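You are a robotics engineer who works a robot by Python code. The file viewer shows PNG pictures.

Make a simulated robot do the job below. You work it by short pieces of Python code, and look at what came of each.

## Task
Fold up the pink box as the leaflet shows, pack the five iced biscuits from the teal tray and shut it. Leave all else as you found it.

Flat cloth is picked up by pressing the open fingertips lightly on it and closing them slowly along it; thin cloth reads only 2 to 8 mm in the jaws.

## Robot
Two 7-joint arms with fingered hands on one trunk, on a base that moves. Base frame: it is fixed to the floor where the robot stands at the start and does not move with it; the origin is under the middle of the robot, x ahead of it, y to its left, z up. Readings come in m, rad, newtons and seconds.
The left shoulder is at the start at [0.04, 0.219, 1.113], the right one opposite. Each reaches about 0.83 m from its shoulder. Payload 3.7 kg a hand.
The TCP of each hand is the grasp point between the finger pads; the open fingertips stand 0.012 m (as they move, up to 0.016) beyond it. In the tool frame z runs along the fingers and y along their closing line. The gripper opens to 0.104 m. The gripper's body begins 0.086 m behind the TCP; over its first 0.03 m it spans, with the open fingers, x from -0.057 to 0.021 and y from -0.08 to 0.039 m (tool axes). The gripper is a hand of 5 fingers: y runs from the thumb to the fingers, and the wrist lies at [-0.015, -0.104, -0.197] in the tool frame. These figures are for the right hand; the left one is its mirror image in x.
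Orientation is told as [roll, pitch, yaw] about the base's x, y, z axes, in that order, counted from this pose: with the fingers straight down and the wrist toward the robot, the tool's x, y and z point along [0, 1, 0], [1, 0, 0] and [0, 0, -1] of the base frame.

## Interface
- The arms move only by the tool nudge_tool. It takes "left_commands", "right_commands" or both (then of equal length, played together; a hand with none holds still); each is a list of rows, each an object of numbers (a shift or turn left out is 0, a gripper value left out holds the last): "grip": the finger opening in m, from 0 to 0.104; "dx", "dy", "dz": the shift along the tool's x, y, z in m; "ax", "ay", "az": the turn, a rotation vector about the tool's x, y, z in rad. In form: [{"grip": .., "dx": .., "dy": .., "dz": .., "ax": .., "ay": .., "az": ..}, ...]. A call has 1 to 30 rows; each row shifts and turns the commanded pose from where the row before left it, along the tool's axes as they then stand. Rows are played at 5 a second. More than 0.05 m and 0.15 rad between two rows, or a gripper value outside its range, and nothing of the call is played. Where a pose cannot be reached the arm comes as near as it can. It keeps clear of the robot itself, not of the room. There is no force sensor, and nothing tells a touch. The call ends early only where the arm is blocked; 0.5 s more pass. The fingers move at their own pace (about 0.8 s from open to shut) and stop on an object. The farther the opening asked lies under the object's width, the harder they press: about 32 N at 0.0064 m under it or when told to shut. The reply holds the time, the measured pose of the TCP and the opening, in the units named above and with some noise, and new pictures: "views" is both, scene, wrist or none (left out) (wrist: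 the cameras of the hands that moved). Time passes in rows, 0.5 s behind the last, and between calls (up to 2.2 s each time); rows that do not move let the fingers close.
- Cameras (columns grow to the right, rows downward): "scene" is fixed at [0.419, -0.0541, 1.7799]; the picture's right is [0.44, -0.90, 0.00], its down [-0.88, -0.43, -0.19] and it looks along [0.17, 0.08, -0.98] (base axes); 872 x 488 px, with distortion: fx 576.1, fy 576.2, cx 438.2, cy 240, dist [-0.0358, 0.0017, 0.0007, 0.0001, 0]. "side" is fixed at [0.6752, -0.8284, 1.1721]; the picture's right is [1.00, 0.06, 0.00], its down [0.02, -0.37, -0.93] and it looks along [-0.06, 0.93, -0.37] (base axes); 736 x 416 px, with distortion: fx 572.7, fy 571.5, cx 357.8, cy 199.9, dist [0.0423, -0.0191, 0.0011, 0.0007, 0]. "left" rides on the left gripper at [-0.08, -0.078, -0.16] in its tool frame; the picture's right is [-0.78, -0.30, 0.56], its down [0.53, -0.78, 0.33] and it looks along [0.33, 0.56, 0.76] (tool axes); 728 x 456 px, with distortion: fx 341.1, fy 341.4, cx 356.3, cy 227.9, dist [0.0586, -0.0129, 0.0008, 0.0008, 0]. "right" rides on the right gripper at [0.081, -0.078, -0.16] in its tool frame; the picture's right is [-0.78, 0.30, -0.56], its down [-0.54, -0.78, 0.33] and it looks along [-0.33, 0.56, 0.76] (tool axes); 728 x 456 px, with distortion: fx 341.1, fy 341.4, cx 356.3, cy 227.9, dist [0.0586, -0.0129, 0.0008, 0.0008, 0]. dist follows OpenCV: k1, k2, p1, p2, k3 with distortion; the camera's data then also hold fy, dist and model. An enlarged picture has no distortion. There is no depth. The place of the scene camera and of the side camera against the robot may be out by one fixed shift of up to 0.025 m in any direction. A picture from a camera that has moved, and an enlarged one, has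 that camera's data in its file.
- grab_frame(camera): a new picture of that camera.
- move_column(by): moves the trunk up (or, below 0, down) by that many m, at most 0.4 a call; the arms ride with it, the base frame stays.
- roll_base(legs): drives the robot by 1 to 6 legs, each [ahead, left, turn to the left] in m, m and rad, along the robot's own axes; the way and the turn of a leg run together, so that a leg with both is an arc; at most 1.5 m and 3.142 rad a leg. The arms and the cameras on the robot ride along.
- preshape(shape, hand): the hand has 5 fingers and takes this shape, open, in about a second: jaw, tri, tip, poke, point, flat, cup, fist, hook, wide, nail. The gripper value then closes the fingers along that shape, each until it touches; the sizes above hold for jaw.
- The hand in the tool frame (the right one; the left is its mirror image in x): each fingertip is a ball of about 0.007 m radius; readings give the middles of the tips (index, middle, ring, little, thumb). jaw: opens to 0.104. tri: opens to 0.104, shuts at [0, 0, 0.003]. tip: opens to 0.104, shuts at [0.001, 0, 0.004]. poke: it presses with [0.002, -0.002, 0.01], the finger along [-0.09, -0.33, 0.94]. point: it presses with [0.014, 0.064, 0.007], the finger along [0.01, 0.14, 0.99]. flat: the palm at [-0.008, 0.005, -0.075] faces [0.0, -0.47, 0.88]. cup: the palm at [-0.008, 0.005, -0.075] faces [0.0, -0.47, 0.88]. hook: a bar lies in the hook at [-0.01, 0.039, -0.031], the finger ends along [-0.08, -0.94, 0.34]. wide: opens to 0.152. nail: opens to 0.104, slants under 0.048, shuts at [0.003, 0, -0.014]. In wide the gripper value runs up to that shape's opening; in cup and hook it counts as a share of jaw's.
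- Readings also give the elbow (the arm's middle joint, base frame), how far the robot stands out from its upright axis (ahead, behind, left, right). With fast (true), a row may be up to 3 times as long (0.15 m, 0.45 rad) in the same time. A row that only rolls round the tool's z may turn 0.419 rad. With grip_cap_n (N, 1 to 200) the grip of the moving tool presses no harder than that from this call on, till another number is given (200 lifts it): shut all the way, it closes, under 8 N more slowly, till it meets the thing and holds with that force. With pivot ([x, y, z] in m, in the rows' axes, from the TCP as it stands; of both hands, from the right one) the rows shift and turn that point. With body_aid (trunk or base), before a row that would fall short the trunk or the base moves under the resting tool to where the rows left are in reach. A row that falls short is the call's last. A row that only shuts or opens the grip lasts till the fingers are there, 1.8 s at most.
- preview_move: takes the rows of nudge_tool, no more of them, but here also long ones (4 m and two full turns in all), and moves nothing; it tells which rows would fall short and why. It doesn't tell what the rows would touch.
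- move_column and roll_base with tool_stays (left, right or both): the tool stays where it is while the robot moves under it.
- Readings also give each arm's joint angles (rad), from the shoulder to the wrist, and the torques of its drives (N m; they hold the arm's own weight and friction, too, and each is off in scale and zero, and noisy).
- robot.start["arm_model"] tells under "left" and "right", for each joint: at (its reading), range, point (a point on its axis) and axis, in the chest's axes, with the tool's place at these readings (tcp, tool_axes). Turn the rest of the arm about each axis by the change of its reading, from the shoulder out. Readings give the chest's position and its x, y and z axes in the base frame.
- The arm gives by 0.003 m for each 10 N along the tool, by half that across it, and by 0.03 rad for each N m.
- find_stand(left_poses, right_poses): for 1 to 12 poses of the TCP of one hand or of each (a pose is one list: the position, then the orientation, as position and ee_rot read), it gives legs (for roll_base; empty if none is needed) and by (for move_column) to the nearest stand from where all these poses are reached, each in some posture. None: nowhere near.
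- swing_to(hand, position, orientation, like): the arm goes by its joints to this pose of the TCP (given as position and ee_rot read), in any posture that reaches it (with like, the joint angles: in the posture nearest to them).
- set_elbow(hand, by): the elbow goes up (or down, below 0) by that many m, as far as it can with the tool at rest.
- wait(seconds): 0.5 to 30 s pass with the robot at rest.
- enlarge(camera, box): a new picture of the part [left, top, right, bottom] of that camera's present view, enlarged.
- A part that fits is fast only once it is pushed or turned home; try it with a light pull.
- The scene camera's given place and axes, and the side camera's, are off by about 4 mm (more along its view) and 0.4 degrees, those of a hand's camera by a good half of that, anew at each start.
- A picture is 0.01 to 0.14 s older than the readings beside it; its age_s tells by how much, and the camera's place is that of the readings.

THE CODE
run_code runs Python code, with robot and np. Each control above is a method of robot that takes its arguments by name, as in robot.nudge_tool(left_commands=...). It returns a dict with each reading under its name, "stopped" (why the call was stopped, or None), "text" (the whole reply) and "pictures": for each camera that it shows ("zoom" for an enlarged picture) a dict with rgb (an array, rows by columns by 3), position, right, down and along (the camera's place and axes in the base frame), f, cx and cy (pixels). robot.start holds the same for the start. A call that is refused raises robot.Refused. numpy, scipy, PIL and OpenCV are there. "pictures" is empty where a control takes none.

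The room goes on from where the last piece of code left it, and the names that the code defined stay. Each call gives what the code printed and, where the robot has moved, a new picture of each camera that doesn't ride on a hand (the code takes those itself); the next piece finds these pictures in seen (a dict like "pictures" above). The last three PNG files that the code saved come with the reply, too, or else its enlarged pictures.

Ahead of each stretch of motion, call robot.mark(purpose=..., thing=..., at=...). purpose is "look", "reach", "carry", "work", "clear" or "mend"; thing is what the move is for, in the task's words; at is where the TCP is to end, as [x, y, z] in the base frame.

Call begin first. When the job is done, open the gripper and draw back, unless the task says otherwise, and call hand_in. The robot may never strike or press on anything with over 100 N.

Request:
begin()

```text
The code runs in /workdir/runs/start0.
time_s: 0.0
left_position: [0.5705, 0.068, 1.0119]
left_ee_rot: [0.001, 0.002, 0.0]
left_grip_width: 0.1035
left_shape: jaw
left_fingertips: [[-0.0063, 0.0582, 0.0036], [0.0115, 0.0584, 0.004], [0.0281, 0.06, -0.0002], [0.0428, 0.0566, -0.0191], [0.0005, -0.0596, 0.0017]]
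left_joint angles: [1.271, 0.255, -0.799, 1.597, 0.625, -1.855, 0.817]
left_joint torques: [16.58, -0.16, 3.75, 3.05, -0.58, 0.58, 0.02]
left_elbow: [0.3427, 0.2862, 1.0356]
right_position: [0.4186, -0.2771, 1.0346]
right_ee_rot: [0.001, 0.002, -0.001]
right_grip_width: 0.1034
right_shape: jaw
right_fingertips: [[0.0057, 0.0578, 0.0029], [-0.0105, 0.0593, 0.0039], [-0.028, 0.0587, 0.0012], [-0.0435, 0.0572, -0.0183], [-0.0003, -0.0595, 0.0028]]
right_joint angles: [1.141, 1.093, -0.564, 2.227, -1.918, 1.806, -2.283]
right_joint torques: [9.98, 3.15, 5.1, -0.41, -0.56, -0.52, 0.04]
right_elbow: [0.1877, -0.4963, 1.0613]
trunk travel left (down, up): [-0.35, 0.121]
robot x, y, heading: [-0.0012, -0.0008, 0.001]
stands out: [0.646, 0.373, 0.357, 0.575]
chest position: [0.0017, -0.0014, 1.1131]
chest axes: [[1.0, 0.0, -0.002], [0.0, 1.0, 0.0012], [0.002, -0.0012, 1.0]]
at 0 s; pictures: scene, side
```

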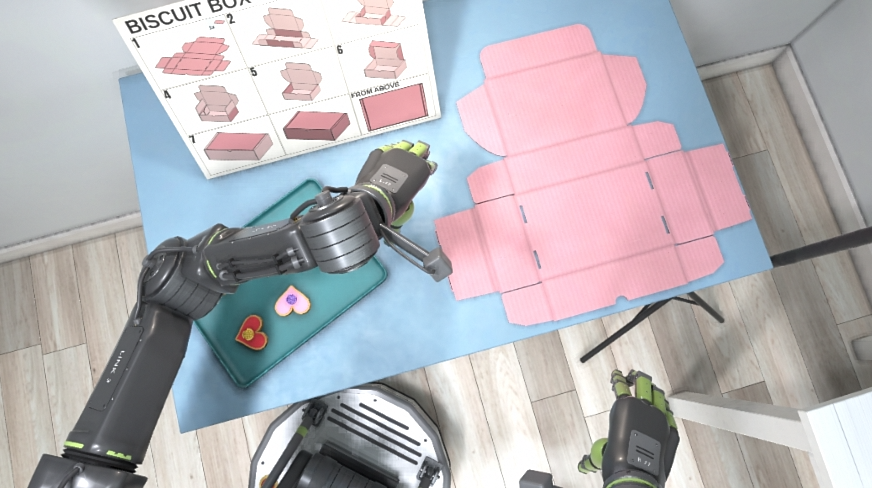

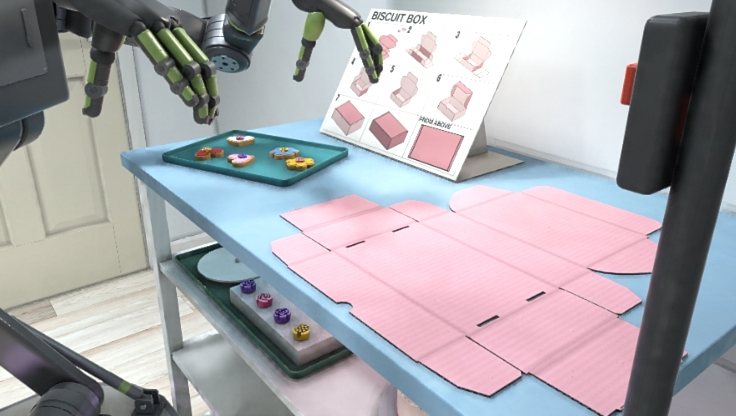

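```python
import json
from PIL import Image
print(robot.start.keys())
for k,v in robot.start.items():
    if k not in ('pictures','text'): print(k, v)
for k,v in robot.start['pictures'].items():
    print(k,{a:b for a,b in v.items() if a!='rgb'})
r=robot.enlarge(camera='scene',box=[100,0,450,190])
Image.fromarray(r['pictures']['zoom']['rgb']).save('a.png')
print({a:b for a,b in r['pictures']['zoom'].items() if a!='rgb'}, r['pictures']['zoom']['rgb'].shape)
r=robot.enlarge(camera='side',box=[310,0,540,190])
Image.fromarray(r['pictures']['zoom']['rgb']).save('b.png')
r=robot.enlarge(camera='scene',box=[420,10,780,340])
Image.fromarray(r['pictures']['zoom']['rgb']).save('c.png')
```

```text
dict_keys(['stopped', 'text', 'time_s', 'left_position', 'left_ee_rot', 'left_grip_width', 'left_shape', 'left_fingertips', 'left_joint angles', 'left_joint torques', 'left_elbow', 'right_position', 'right_ee_rot', 'right_grip_width', 'right_shape', 'right_fingertips', 'right_joint angles', 'right_joint torques', 'right_elbow', 'trunk travel left (down, up)', 'robot x, y, heading', 'stands out', 'chest position', 'chest axes', 'pictures', 'arm_model'])
stopped None
time_s 0.0
left_position [0.5705, 0.068, 1.0119]
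left_ee_rot [0.001, 0.002, 0.0]
left_grip_width 0.1035
left_shape jaw
left_fingertips [[-0.0063, 0.0582, 0.0036], [0.0115, 0.0584, 0.004], [0.0281, 0.06, -0.0002], [0.0428, 0.0566, -0.0191], [0.0005, -0.0596, 0.0017]]
left_joint angles [1.271, 0.255, -0.799, 1.597, 0.625, -1.855, 0.817]
left_joint torques [16.58, -0.16, 3.75, 3.05, -0.58, 0.58, 0.02]
left_elbow [0.3427, 0.2862, 1.0356]
right_position [0.4186, -0.2771, 1.0346]
right_ee_rot [0.001, 0.002, -0.001]
right_grip_width 0.1034
right_shape jaw
right_fingertips [[0.0057, 0.0578, 0.0029], [-0.0105, 0.0593, 0.0039], [-0.028, 0.0587, 0.0012], [-0.0435, 0.0572, -0.0183], [-0.0003, -0.0595, 0.0028]]
right_joint angles [1.141, 1.093, -0.564, 2.227, -1.918, 1.806, -2.283]
right_joint torques [9.98, 3.15, 5.1, -0.41, -0.56, -0.52, 0.04]
right_elbow [0.1877, -0.4963, 1.0613]
trunk travel left (down, up) [-0.35, 0.121]
robot x, y, heading [-0.0012, -0.0008, 0.001]
stands out [0.646, 0.373, 0.357, 0.575]
chest position [0.0017, -0.0014, 1.1131]
chest axes [[1.0, 0.0, -0.002], [0.0, 1.0, 0.0012], [0.002, -0.0012, 1.0]]
arm_model {'left': {'at': [1.27043, 0.25447, -0.79884, 1.59645, 0.62448, -1.85563, 0.81716], 'range': [[-1.15192, 2.96706], [-0.40143, 2.56563], [-2.56563, 2.56563], [0.03491, 2.51327], [-2.86234, 2.86234], [-2.00713, 2.00713], [-3.00197, 3.00197]], 'point': [[0.0377, 0.152, 0.0005], [0.0377, 0.2205, 0.0004], [0.1258, 0.2444, -0.0267], [0.3387, 0.2864, -0.0776], [0.3905, 0.2256, -0.0248], [0.4609, 0.0864, 0.099], [0.4942, 0.0864, 0.0552]], 'axis': [[0.0, -1.0, 0.0012], [0.2939, 0.0012, 0.9558], [-0.9251, -0.2514, 0.2847], [-0.0427, -0.676, -0.7357], [-0.3536, 0.6989, -0.6217], [-0.581, -0.6849, -0.4397], [-0.6042, 0.0011, 0.7968]], 'slides': [False, False, False, False, False, False, False], 'tcp': [0.566, 0.0711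, -0.0979], 'tool_axes': [[-0.0001, 1.0, -0.0014], [1.0, 0.0001, 0.003], [0.003, -0.0014, -1.0]]}, 'right': {'at': [1.14075, 1.09205, -0.56392, 2.22739, -1.91881, 1.80729, -2.28202], 'range': [[-1.15192, 2.96706], [-0.40143, 2.56563], [-2.56563, 2.56563], [0.03491, 2.51327], [-2.86234, 2.86234], [-2.00713, 2.00713], [-3.00197, 3.00197]], 'point': [[0.0377, -0.1492, 0.0009], [0.0377, -0.2178, 0.0009], [0.0776, -0.3022, -0.0172], [0.1864, -0.4944, -0.0479], [0.2366, -0.4364, 0.0093], [0.3091, -0.2895, 0.1226], [0.3423, -0.2896, 0.0788]], 'axis': [[0.0, -1.0, 0.0012], [-0.415, -0.0011, -0.9098], [0.4192, -0.8878, -0.1901], [-0.4606, -0.3884, 0.7981], [0.3639, 0.7375, 0.5689], [-0.604, 0.6518, -0.4586], [0.6041, -0.0009, -0.7969]], 'slides': [False, False, False, False, False, False, False], 'tcp': [0.4141, -0.2748, -0.0743], 'tool_axes': [[-0.0005, 1.0, -0.0015], [1.0, 0.0005, 0.0029], [0.0029, -0.0015, -1.0]]}}
scene {'position': array([ 0.419 , -0.0541,  1.7799]), 'right': array([ 0.4365, -0.8997,  0.    ]), 'down': array([-0.8835, -0.4287, -0.1888]), 'along': array([ 0.1698,  0.0824, -0.982 ]), 'f': 576.1, 'cx': 438.2, 'cy': 240.0, 'fy': 576.2, 'dist': array([-0.0358,  0.0017,  0.0007,  0.0001,  0.    ]), 'model': 'radial', 'age_s': 0.044}
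right {'position': array([ 0.3402, -0.1959,  1.1939]), 'right': array([ 0.2987, -0.7764,  0.5549]), 'down': array([-0.7768, -0.5356, -0.3313]), 'along': array([ 0.5545, -0.3321, -0.763 ]), 'f': 341.1, 'cx': 356.3, 'cy': 227.9, 'fy': 341.4, 'dist': array([ 0.0586, -0.0129,  0.0008,  0.0008,  0.    ]), 'model': 'radial', 'age_s': 0.023}
left {'position': array([ 0.4924, -0.0128,  1.1707]), 'right': array([-0.2963, -0.7759, -0.557 ]), 'down': array([-0.7778,  0.5344, -0.3307]), 'along': array([ 0.5542,  0.3353, -0.7619]), 'f': 341.1, 'cx': 356.3, 'cy': 227.9, 'fy': 341.4, 'dist': array([ 0.0586, -0.0129,  0.0008,  0.0008,  0.    ]), 'model': 'radial', 'age_s': 0.031}
side {'position': array([ 0.6752, -0.8284,  1.1721]), 'right': array([0.9981, 0.0624, 0.    ]), 'down': array([ 0.0232, -0.3711, -0.9283]), 'along': array([-0.0579,  0.9265, -0.3719]), 'f': 572.7, 'cx': 357.8, 'cy': 199.9, 'fy': 571.5, 'dist': array([ 0.0423, -0.0191,  0.0011,  0.0007,  0.    ]), 'model': 'radial', 'age_s': 0.074}
{'position': array([ 0.419 , -0.0541,  1.7799]), 'right': array([ 0.4365, -0.8997,  0.    ]), 'down': array([-0.8835, -0.4287, -0.1888]), 'along': array([ 0.1698,  0.0824, -0.982 ]), 'f': 1407.8, 'cx': 842.8, 'cy': 604.0, 'age_s': 0.044} (487, 872, 3)
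at 0 s; pictures: a.png, b.png, c.png
```

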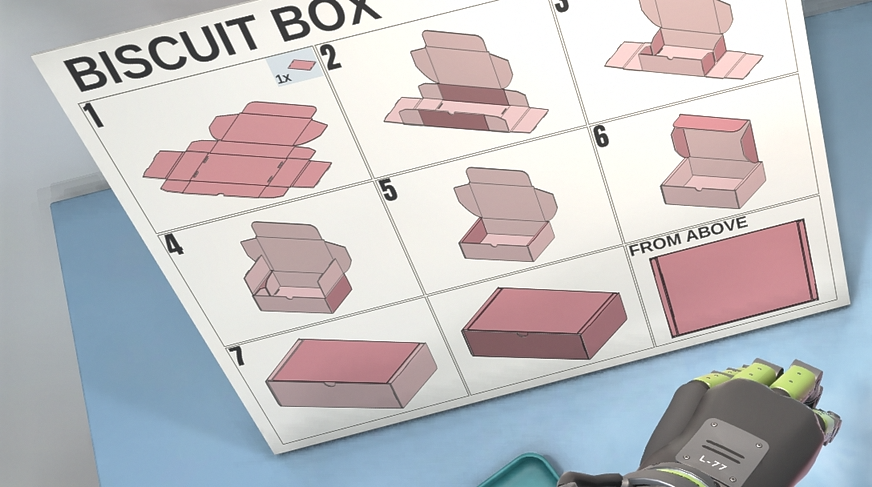

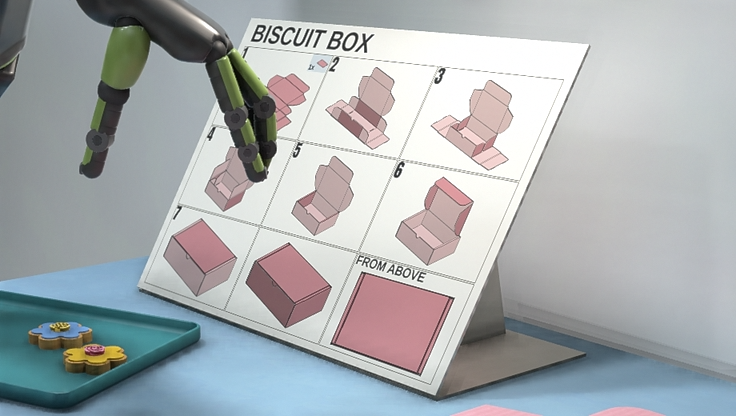

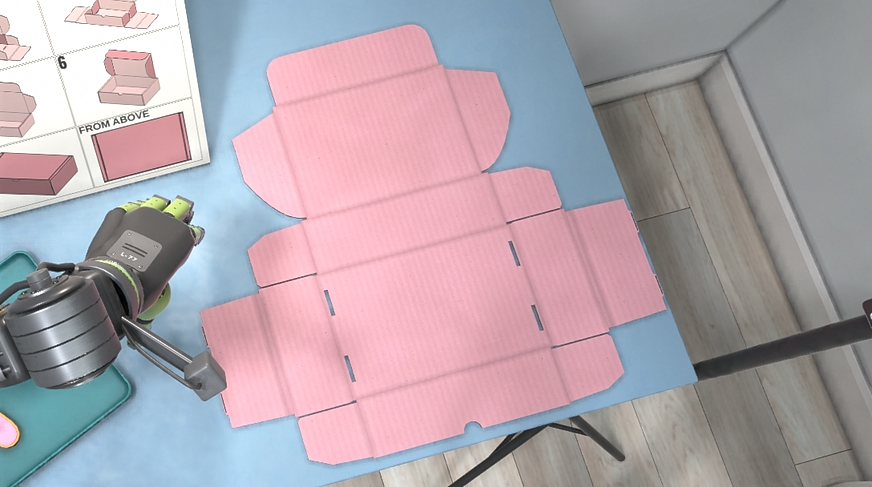

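```python
def zoom(cam,box,fn):
    r=robot.enlarge(camera=cam,box=box)
    p=r['pictures']['zoom']
    Image.fromarray(p['rgb']).save(fn)
    return p
zoom('scene',[230,0,420,90],'a.png')
zoom('scene',[170,40,350,140],'b.png')
zoom('scene',[290,20,450,140],'c.png')
```

```text
at 0 s; pictures: a.png, b.png, c.png
```

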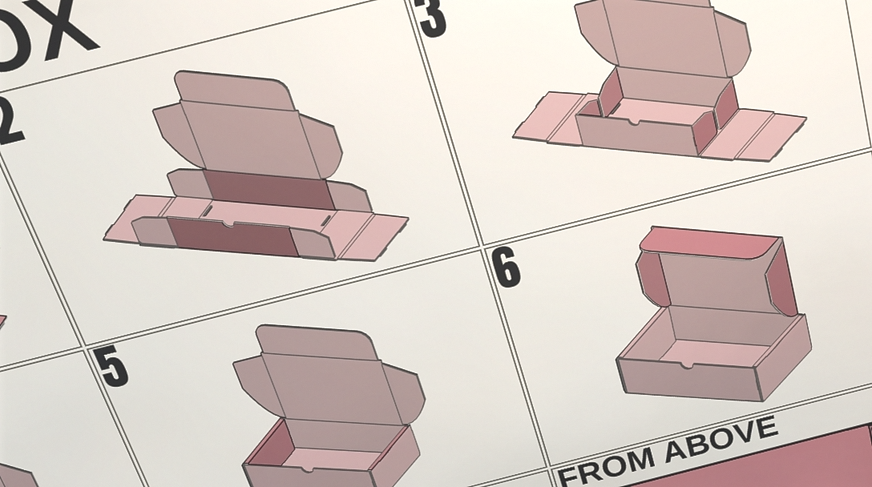

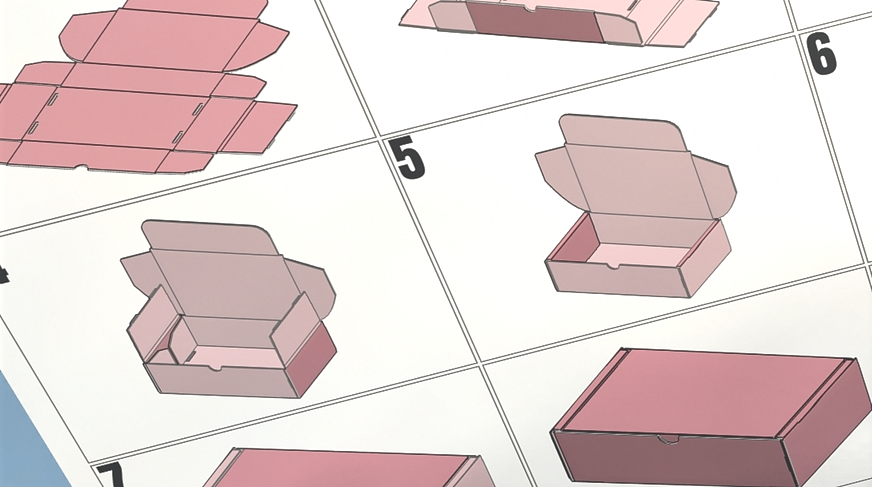

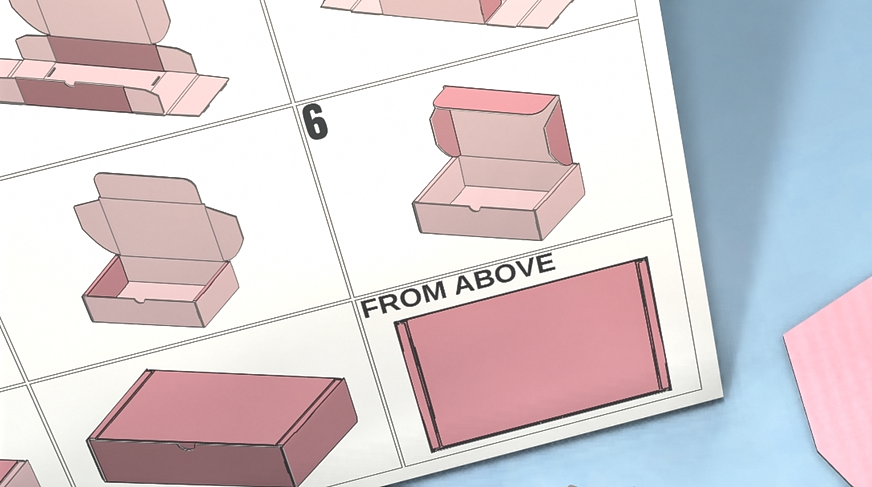

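```python
zoom('side',[390,20,510,88],'a.png')
zoom('side',[370,60,500,130],'b.png')
zoom('side',[260,170,700,416],'c.png')
```

```text
at 0 s; pictures: a.png, b.png, c.png
```

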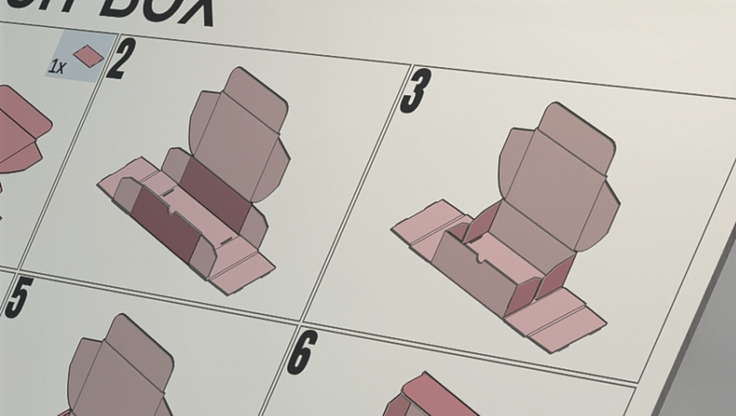

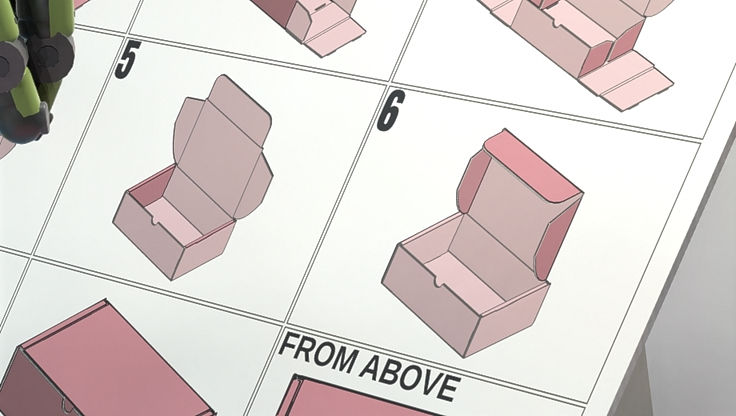

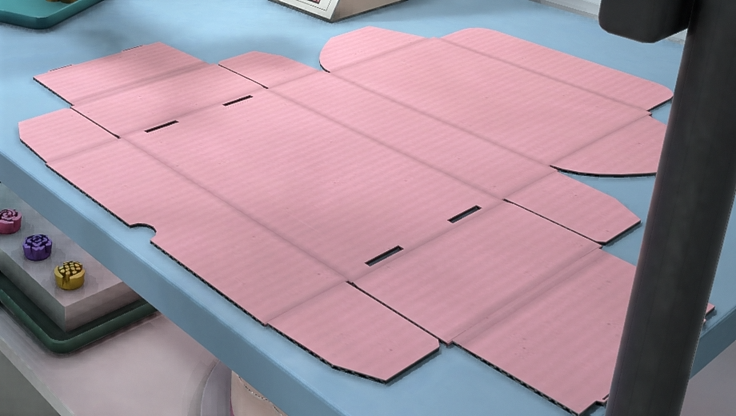

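```python
import cv2
def grab(cam,fn=None):
    r=robot.grab_frame(camera=cam)
    p=r['pictures'][cam]
    if fn: Image.fromarray(p['rgb']).save(fn)
    return p
pl=grab('left','a.png'); pr=grab('right','b.png')
print({a:b for a,b in pl.items() if a!='rgb'})
zoom('side',[140,110,370,200],'c.png')
```

```text
{'position': array([ 0.4924, -0.0128,  1.1707]), 'right': array([-0.2963, -0.7759, -0.557 ]), 'down': array([-0.7778,  0.5344, -0.3307]), 'along': array([ 0.5542,  0.3353, -0.7619]), 'f': 341.1, 'cx': 356.3, 'cy': 227.9, 'fy': 341.4, 'dist': array([ 0.0586, -0.0129,  0.0008,  0.0008,  0.    ]), 'model': 'radial', 'age_s': 0.031}
at 0 s; pictures: a.png, b.png, c.png
```

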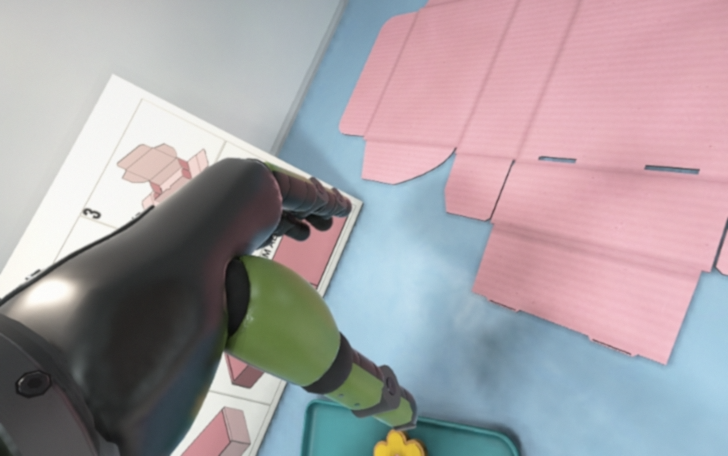

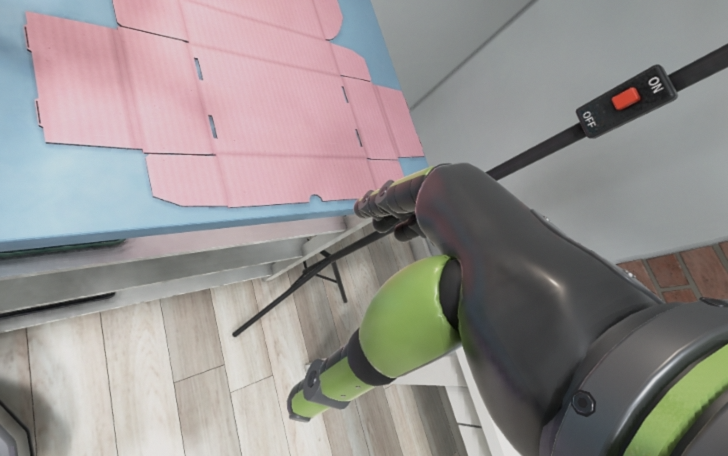

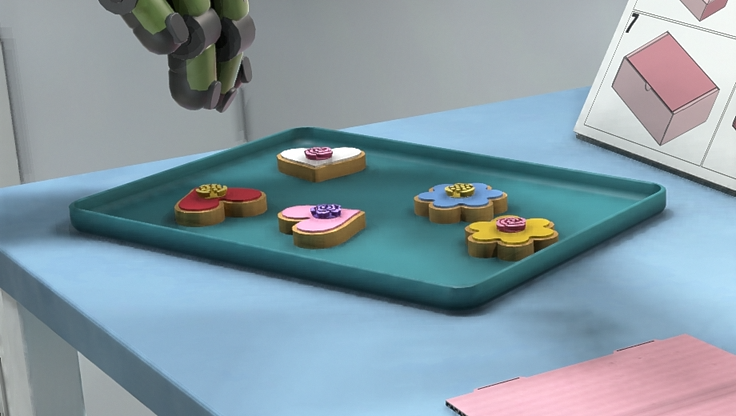

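```python
def ray(p,u,v):
    fy=p.get('fy',p['f'])
    if 'dist' in p and p['dist'] is not None:
        K=np.array([[p['f'],0,p['cx']],[0,fy,p['cy']],[0,0,1.]])
        x,y=cv2.undistortPoints(np.array([[[u,v]]],float),K,np.array(p['dist'],float))[0,0]
    else:
        x=(u-p['cx'])/p['f']; y=(v-p['cy'])/fy
    d=x*np.array(p['right'])+y*np.array(p['down'])+np.array(p['along'])
    return np.array(p['position'],float), d/np.linalg.norm(d)
def proj(p,X):
    X=np.atleast_2d(np.array(X,float))-np.array(p['position'])
    z=X@np.array(p['along']); x=X@np.array(p['right'])/z; y=X@np.array(p['down'])/z
    if 'dist' in p and p['dist'] is not None:
        k1,k2,p1,p2,k3=p['dist']; r2=x*x+y*y; s=1+k1*r2+k2*r2*r2+k3*r2**3
        x,y=x*s+2*p1*x*y+p2*(r2+2*x*x), y*s+p1*(r2+2*y*y)+2*p2*x*y
    return np.stack([p['f']*x+p['cx'],p.get('fy',p['f'])*y+p['cy']],1)
def onz(p,u,v,z):
    o,d=ray(p,u,v); return o+d*(z-o[2])/d[2]
def tri(rays):
    A=np.zeros((3,3));b=np.zeros(3)
    for o,d in rays:
        M=np.eye(3)-np.outer(d,d);A+=M;b+=M@o
    X=np.linalg.solve(A,b)
    return X,[round(float(np.linalg.norm(np.cross(X-o,d))),4) for o,d in rays]
np.set_printoptions(precision=4,suppress=True,linewidth=150)
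Z0={}
Z0['left']=zoom('left',[320,0,728,380],'a.png')
Z0['right']=zoom('right',[10,0,440,230],'b.png')
Z0['scene']=zoom('scene',[425,120,765,335],'c.png')
```

```text
at 0 s; pictures: a.png, b.png, c.png
```

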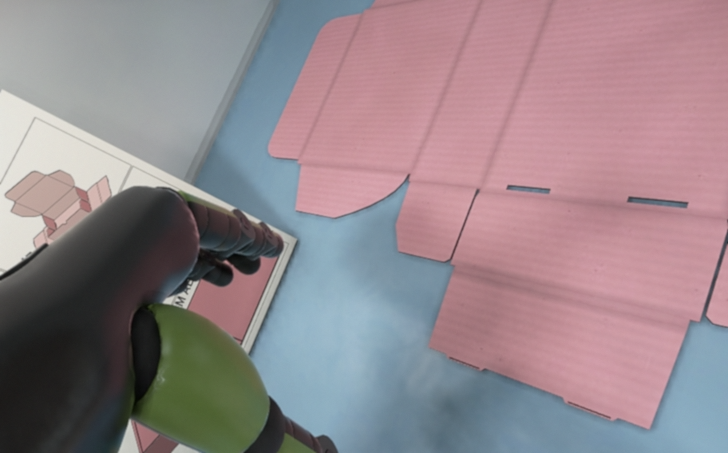

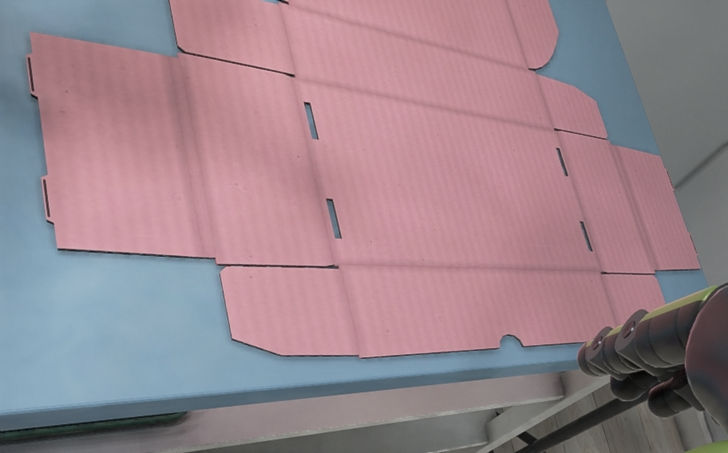

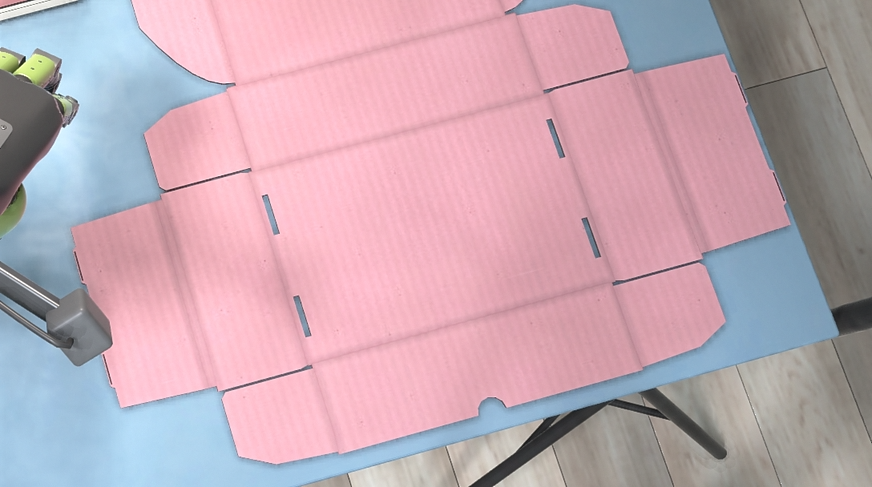

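```python
Z0['side']=zoom('side',[260,170,700,416],'a.png')
obs={'LB':{'scene':(271,214.5),'left':(528.5,189),'right':(311,121),'side':(237,100)},
'LF':{'scene':(302,316),'left':(657.5,202),'right':(334,219),'side':(161,126)},
'RB':{'scene':(556,138),'right':(562,162),'side':(464,214)},
'RF':{'scene':(591.5,237.5),'right':(586,236),'side':(384,256)},
'cLF':{'scene':(121,407),'left':(650,429),'right':(57,248),'side':(34,78)},
'cLB':{'scene':(71,229),'left':(429,346),'right':(30,33),'side':(163,43)},
}
import itertools
for k,o in obs.items():
    print(k,'all',tri([ray(Z0[c],*uv) for c,uv in o.items()]))
    for a,b in itertools.combinations(o,2):
        print('   ',a,b,tri([ray(Z0[c],*o[c]) for c in (a,b)]))
```

```text
LB all (array([ 0.6824, -0.0837,  0.8239]), [0.0057, 0.0075, 0.0085, 0.0094])
    scene left (array([ 0.6933, -0.0897,  0.7953]), [0.0046, 0.0046])
    scene right (array([ 0.6904, -0.0813,  0.8064]), [0.0051, 0.0051])
    scene side (array([ 0.6878, -0.0848,  0.8307]), [0.0016, 0.0016])
    left right (array([ 0.6706, -0.0847,  0.8281]), [0.0024, 0.0024])
    left side (array([ 0.6822, -0.0856,  0.8275]), [0.0081, 0.0081])
    right side (array([ 0.6842, -0.0776,  0.8213]), [0.0081, 0.0081])
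LF all (array([ 0.6206, -0.1369,  0.8251]), [0.006, 0.008, 0.0083, 0.0094])
    scene left (array([ 0.623 , -0.1417,  0.8144]), [0.0064, 0.0064])
    scene right (array([ 0.6293, -0.1359,  0.8032]), [0.0046, 0.0046])
    scene side (array([ 0.6272, -0.1374,  0.8305]), [0.0016, 0.0016])
    left right (array([ 0.6099, -0.1371,  0.8291]), [0.0021, 0.0021])
    left side (array([ 0.6208, -0.1381,  0.8283]), [0.0084, 0.0084])
    right side (array([ 0.6223, -0.1315,  0.8219]), [0.008, 0.008])
RB all (array([ 0.8373, -0.2543,  0.8219]), [0.0044, 0.0095, 0.0074])
    scene right (array([ 0.8477, -0.2585,  0.8029]), [0.0037, 0.0037])
    scene side (array([ 0.8382, -0.2566,  0.83  ]), [0.0016, 0.0016])
    right side (array([ 0.837, -0.251,  0.82 ]), [0.0081, 0.0081])
RF all (array([ 0.776 , -0.3076,  0.8219]), [0.0047, 0.0095, 0.0073])
    scene right (array([ 0.7863, -0.3141,  0.8009]), [0.0034, 0.0034])
    scene side (array([ 0.7775, -0.3098,  0.83  ]), [0.0017, 0.0017])
    right side (array([ 0.7753, -0.3041,  0.8199]), [0.0079, 0.0079])
cLF all (array([ 0.4998, -0.0445,  0.8261]), [0.0062, 0.0079, 0.0078, 0.0093])
    scene left (array([ 0.4959, -0.0431,  0.8965]), [0.0047, 0.0047])
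    scene right (array([ 0.5028, -0.0417,  0.8101]), [0.0059, 0.0059])
    scene side (array([ 0.5074, -0.0451,  0.8291]), [0.0018, 0.0018])
    left right (array([ 0.4915, -0.0461,  0.828 ]), [0.001, 0.001])
    left side (array([ 0.5006, -0.045 ,  0.8288]), [0.0084, 0.0084])
    right side (array([ 0.501 , -0.0384,  0.8215]), [0.0077, 0.0077])
cLB all (array([0.608 , 0.0493, 0.8221]), [0.0043, 0.0077, 0.0082, 0.0119])
    scene left (array([0.6271, 0.0578, 0.7403]), [0.0023, 0.0023])
    scene right (array([0.6094, 0.0518, 0.8127]), [0.0056, 0.0056])
    scene side (array([0.6145, 0.0471, 0.8285]), [0.004, 0.004])
    left right (array([0.5984, 0.0467, 0.8243]), [0.0017, 0.0017])
    left side (array([0.6093, 0.0478, 0.8256]), [0.0096, 0.0096])
    right side (array([0.6115, 0.0584, 0.8181]), [0.009, 0.009])
at 0 s; pictures: a.png
```

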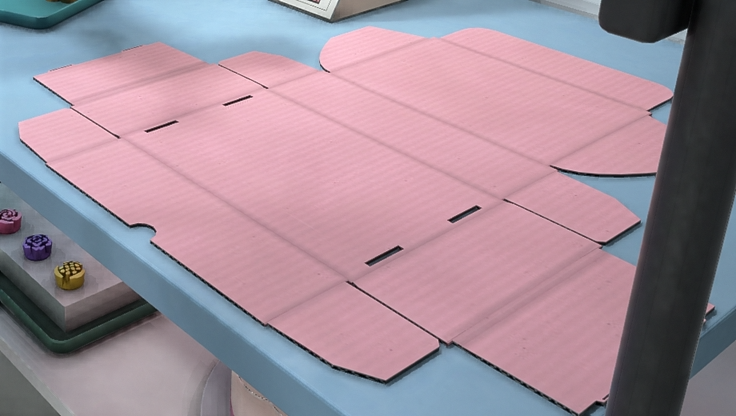

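```python
SH=np.array([-0.017,0.0,-0.002])
def fix(p,cam):
    q=dict(p)
    if cam in('scene','side'): q['position']=np.array(p['position'])+SH
    return q
ZT=0.828
P={k:onz(fix(Z0['scene'],'scene'),*obs[k]['scene'],ZT) for k in obs}
print(P)
C0=(P['LB']+P['LF']+P['RB']+P['RF'])/4
eu=(P['RB']+P['RF']-P['LB']-P['LF']); eu/=np.linalg.norm(eu)
ev=np.cross([0,0,1],eu)
print(C0,eu,ev,np.degrees(np.arctan2(ev[1],ev[0])))
from PIL import ImageDraw
def ortho(p,C,eu,ev,z,ur,vr,res=0.0005,fn=None,grid=0.05):
    us=np.arange(ur[0],ur[1],res); vs=np.arange(vr[1],vr[0],-res)
    U,V=np.meshgrid(us,vs)
    X=C[None,:]+U.reshape(-1,1)*eu+V.reshape(-1,1)*ev; X[:,2]=z
    uv=proj(p,X).astype(np.float32)
    im=cv2.remap(p['rgb'],uv[:,0].reshape(U.shape),uv[:,1].reshape(U.shape),cv2.INTER_CUBIC)
    I=Image.fromarray(im)
    if grid:
        d=ImageDraw.Draw(I)
        for u in np.arange(np.ceil(ur[0]/grid)*grid,ur[1],grid):
            x=(u-ur[0])/res; d.text((x+2,2),'%d'%round(u*1000),fill=(0,0,0))
            for v in np.arange(np.ceil(vr[0]/grid)*grid,vr[1],grid):
                y=(vr[1]-v)/res; d.line([x-3,y,x+3,y],fill=(0,0,0)); d.line([x,y-3,x,y+3],fill=(0,0,0))
        for v in np.arange(np.ceil(vr[0]/grid)*grid,vr[1],grid):
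            y=(vr[1]-v)/res; d.text((2,y+2),'%d'%round(v*1000),fill=(0,0,0))
    if fn: I.save(fn)
    return im
pz=fix(zoom('scene',[420,10,780,340],'c.png'),'scene')
ortho(pz,C0,eu,ev,ZT,(-0.32,0.32),(-0.2,0.42),0.0005,'a.png')
ortho(fix(Z0['scene'],'scene'),C0,eu,ev,ZT,(-0.3,0.0),(-0.18,0.18),0.0003,'b.png',0.02)
ortho(fix(Z0['scene'],'scene'),C0,eu,ev,ZT,(0,0.3),(-0.18,0.18),0.0003,'c.png',0.02);
```

```text
{'LB': array([ 0.6694, -0.0849,  0.828 ]), 'LF': array([ 0.6086, -0.1377,  0.828 ]), 'RB': array([ 0.8195, -0.2565,  0.828 ]), 'RF': array([ 0.7586, -0.3097,  0.828 ]), 'cLF': array([ 0.4886, -0.0455,  0.828 ]), 'cLB': array([0.5932, 0.0463, 0.828 ])}
[ 0.714  -0.1972  0.828 ] [ 0.6579 -0.7531  0.    ] [ 0.7531  0.6579 -0.    ] 41.137722836033646
at 0 s; pictures: a.png, b.png, c.png
```

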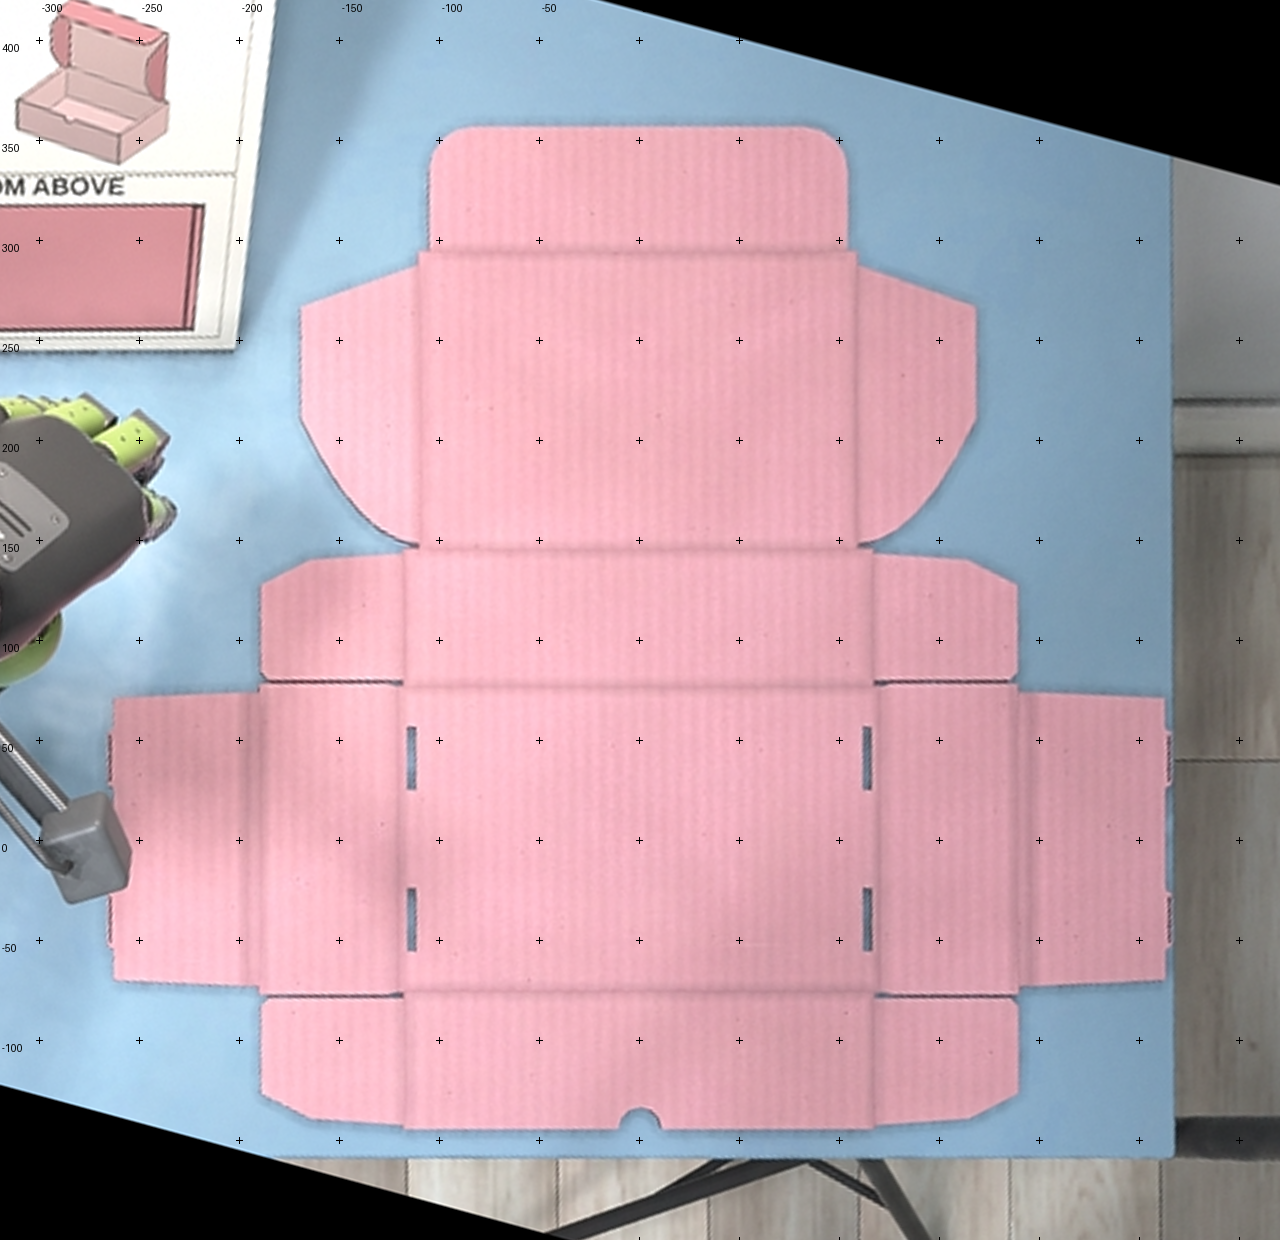

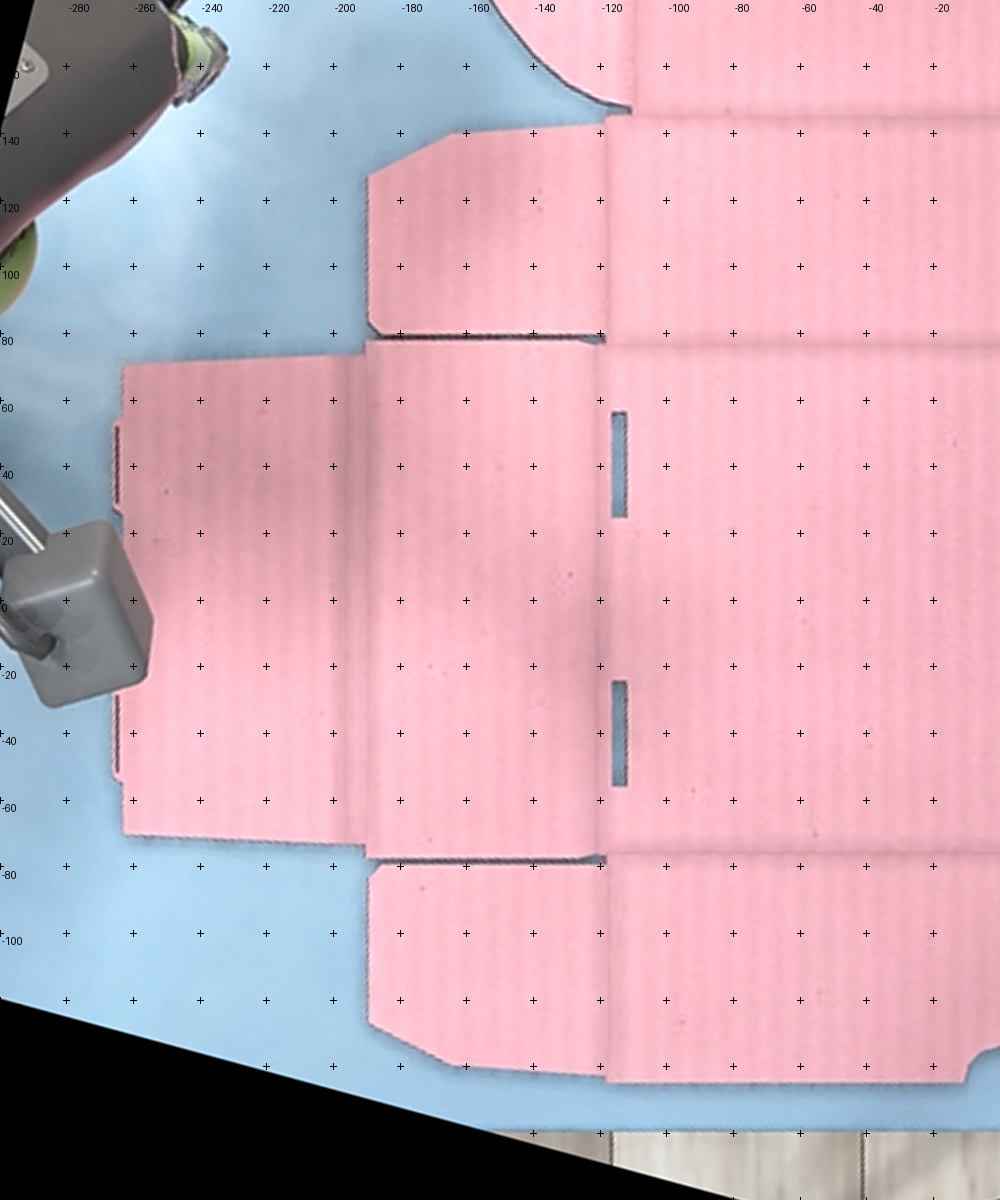

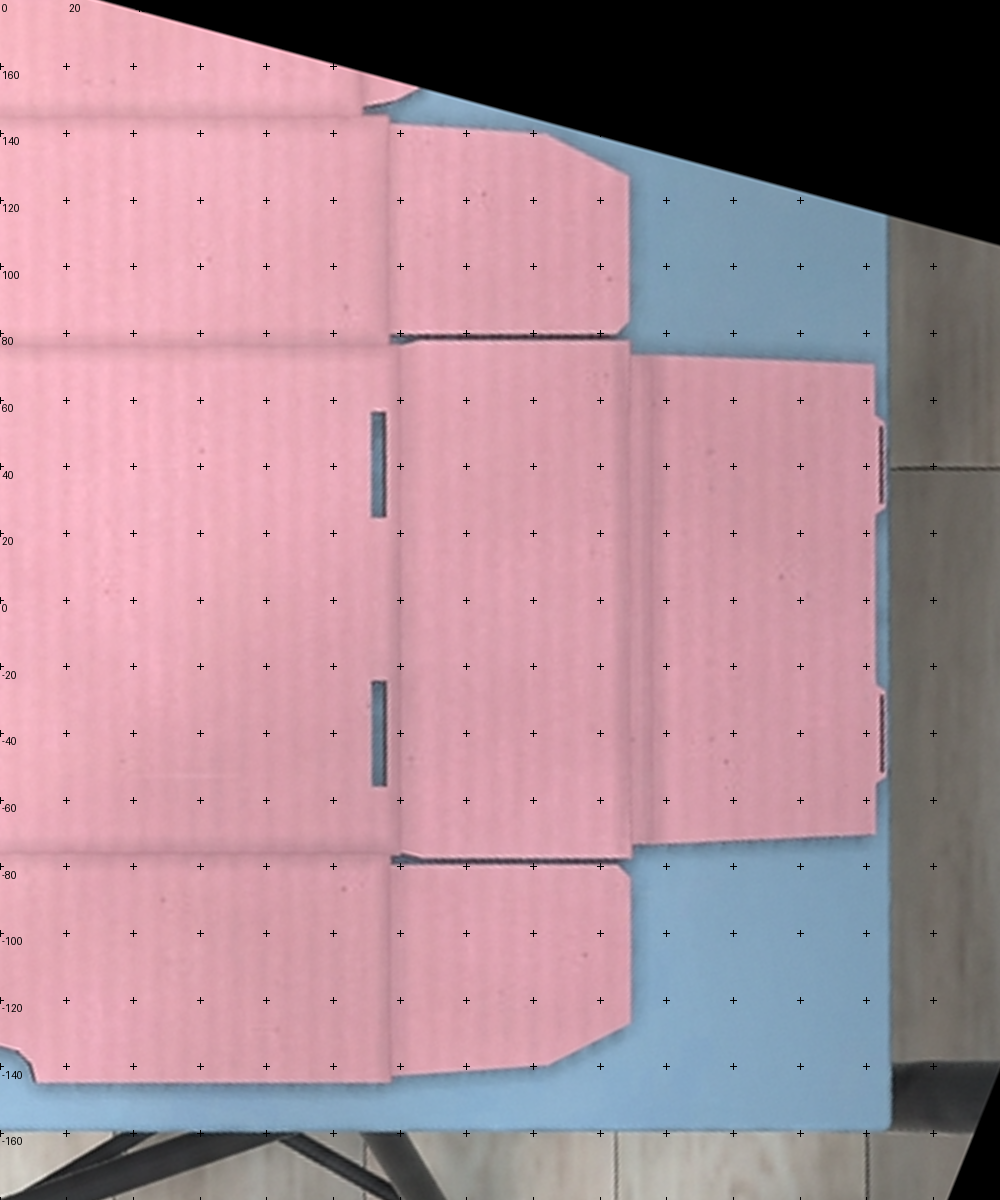

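```python
ps=fix(grab('scene'),'scene')
ortho(ps,C0,eu,ev,0.0,(-1.2,1.2),(-1.4,0.6),0.002,'a.png',0.1)
ortho(ps,C0,eu,ev,ZT,(-1.0,0.6),(-0.7,0.6),0.0013,'b.png',0.1)
zoom('side',[330,280,600,416],'c.png')
def toB(X):
    X=np.array(X,float)-C0; return np.array([X@eu,X@ev,X[2]])
print(toB([0,0,0]), toB(Z0['side']['position']))
```

```text
[-0.6183 -0.408  -0.828 ] [ 0.4498 -0.4445  0.3441]
at 0 s; pictures: a.png, b.png, c.png
```

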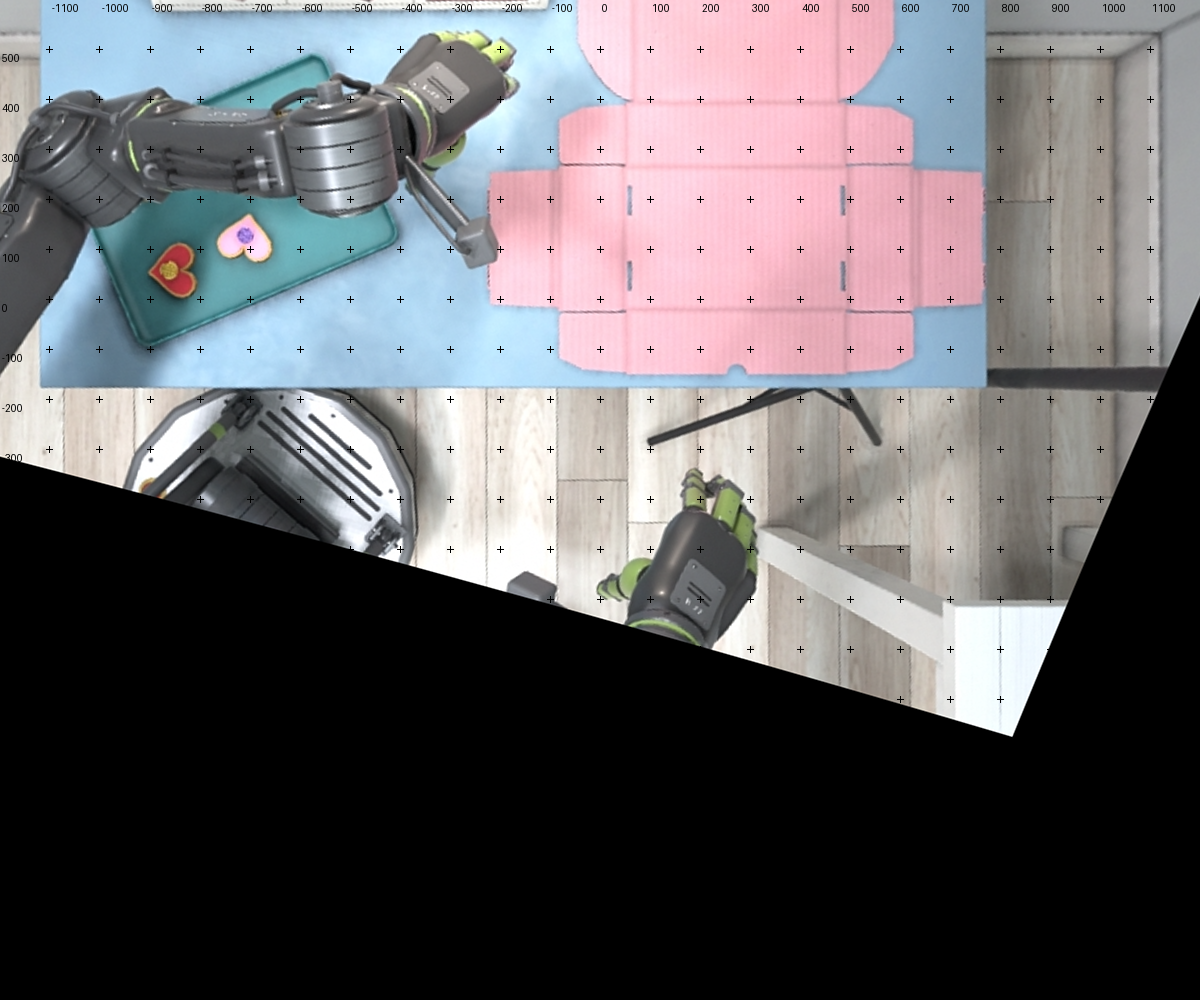

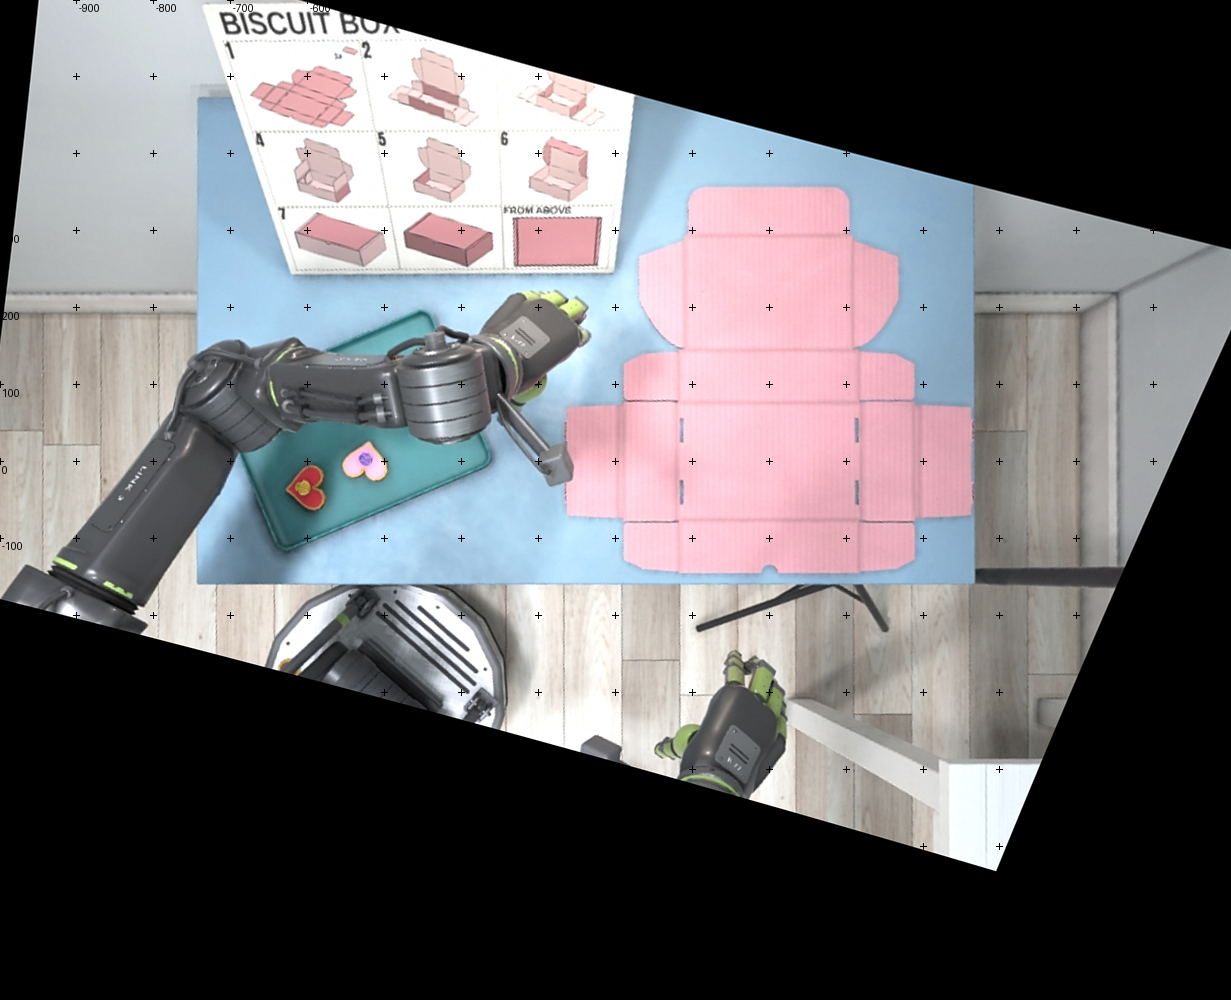

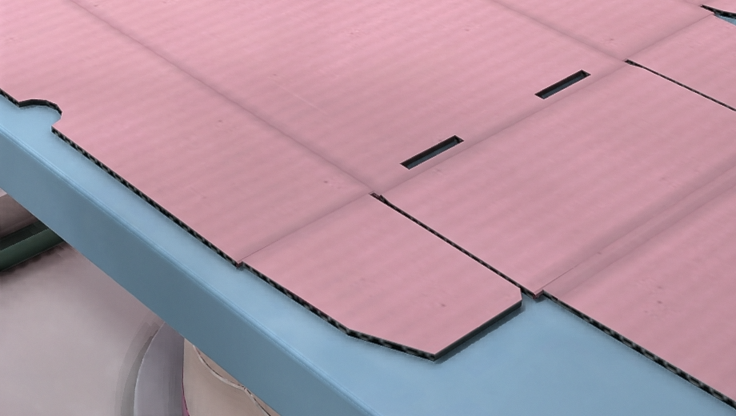

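```python
zoom('side',[70,10,230,130],'a.png')
zoom('right',[270,330,400,440],'b.png')
zoom('right',[340,150,470,250],'c.png')
```

```text
at 0 s; pictures: a.png, b.png, c.png
```

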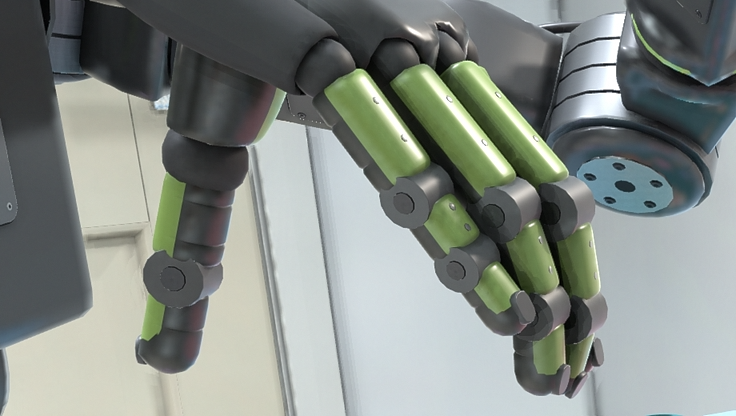

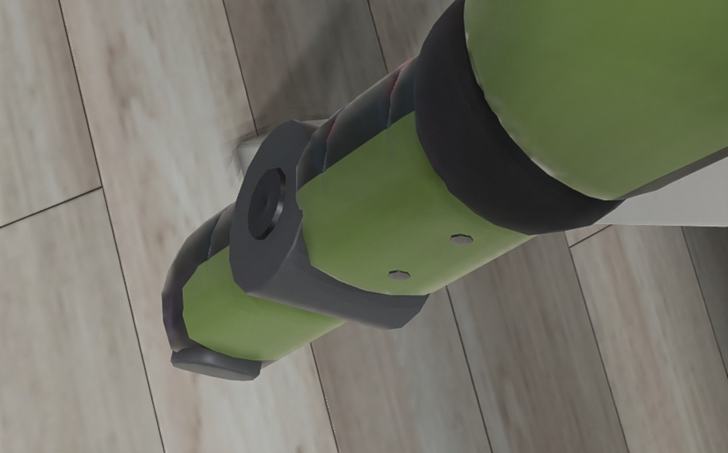

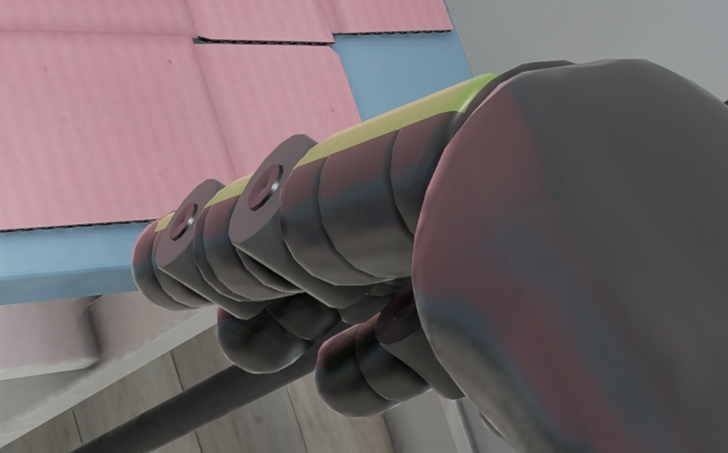

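```python
zoom('side',[265,190,390,270],'a.png')
zoom('side',[440,175,570,240],'b.png')
zoom('side',[550,220,680,330],'c.png')
```

```text
at 0 s; pictures: a.png, b.png, c.png
```

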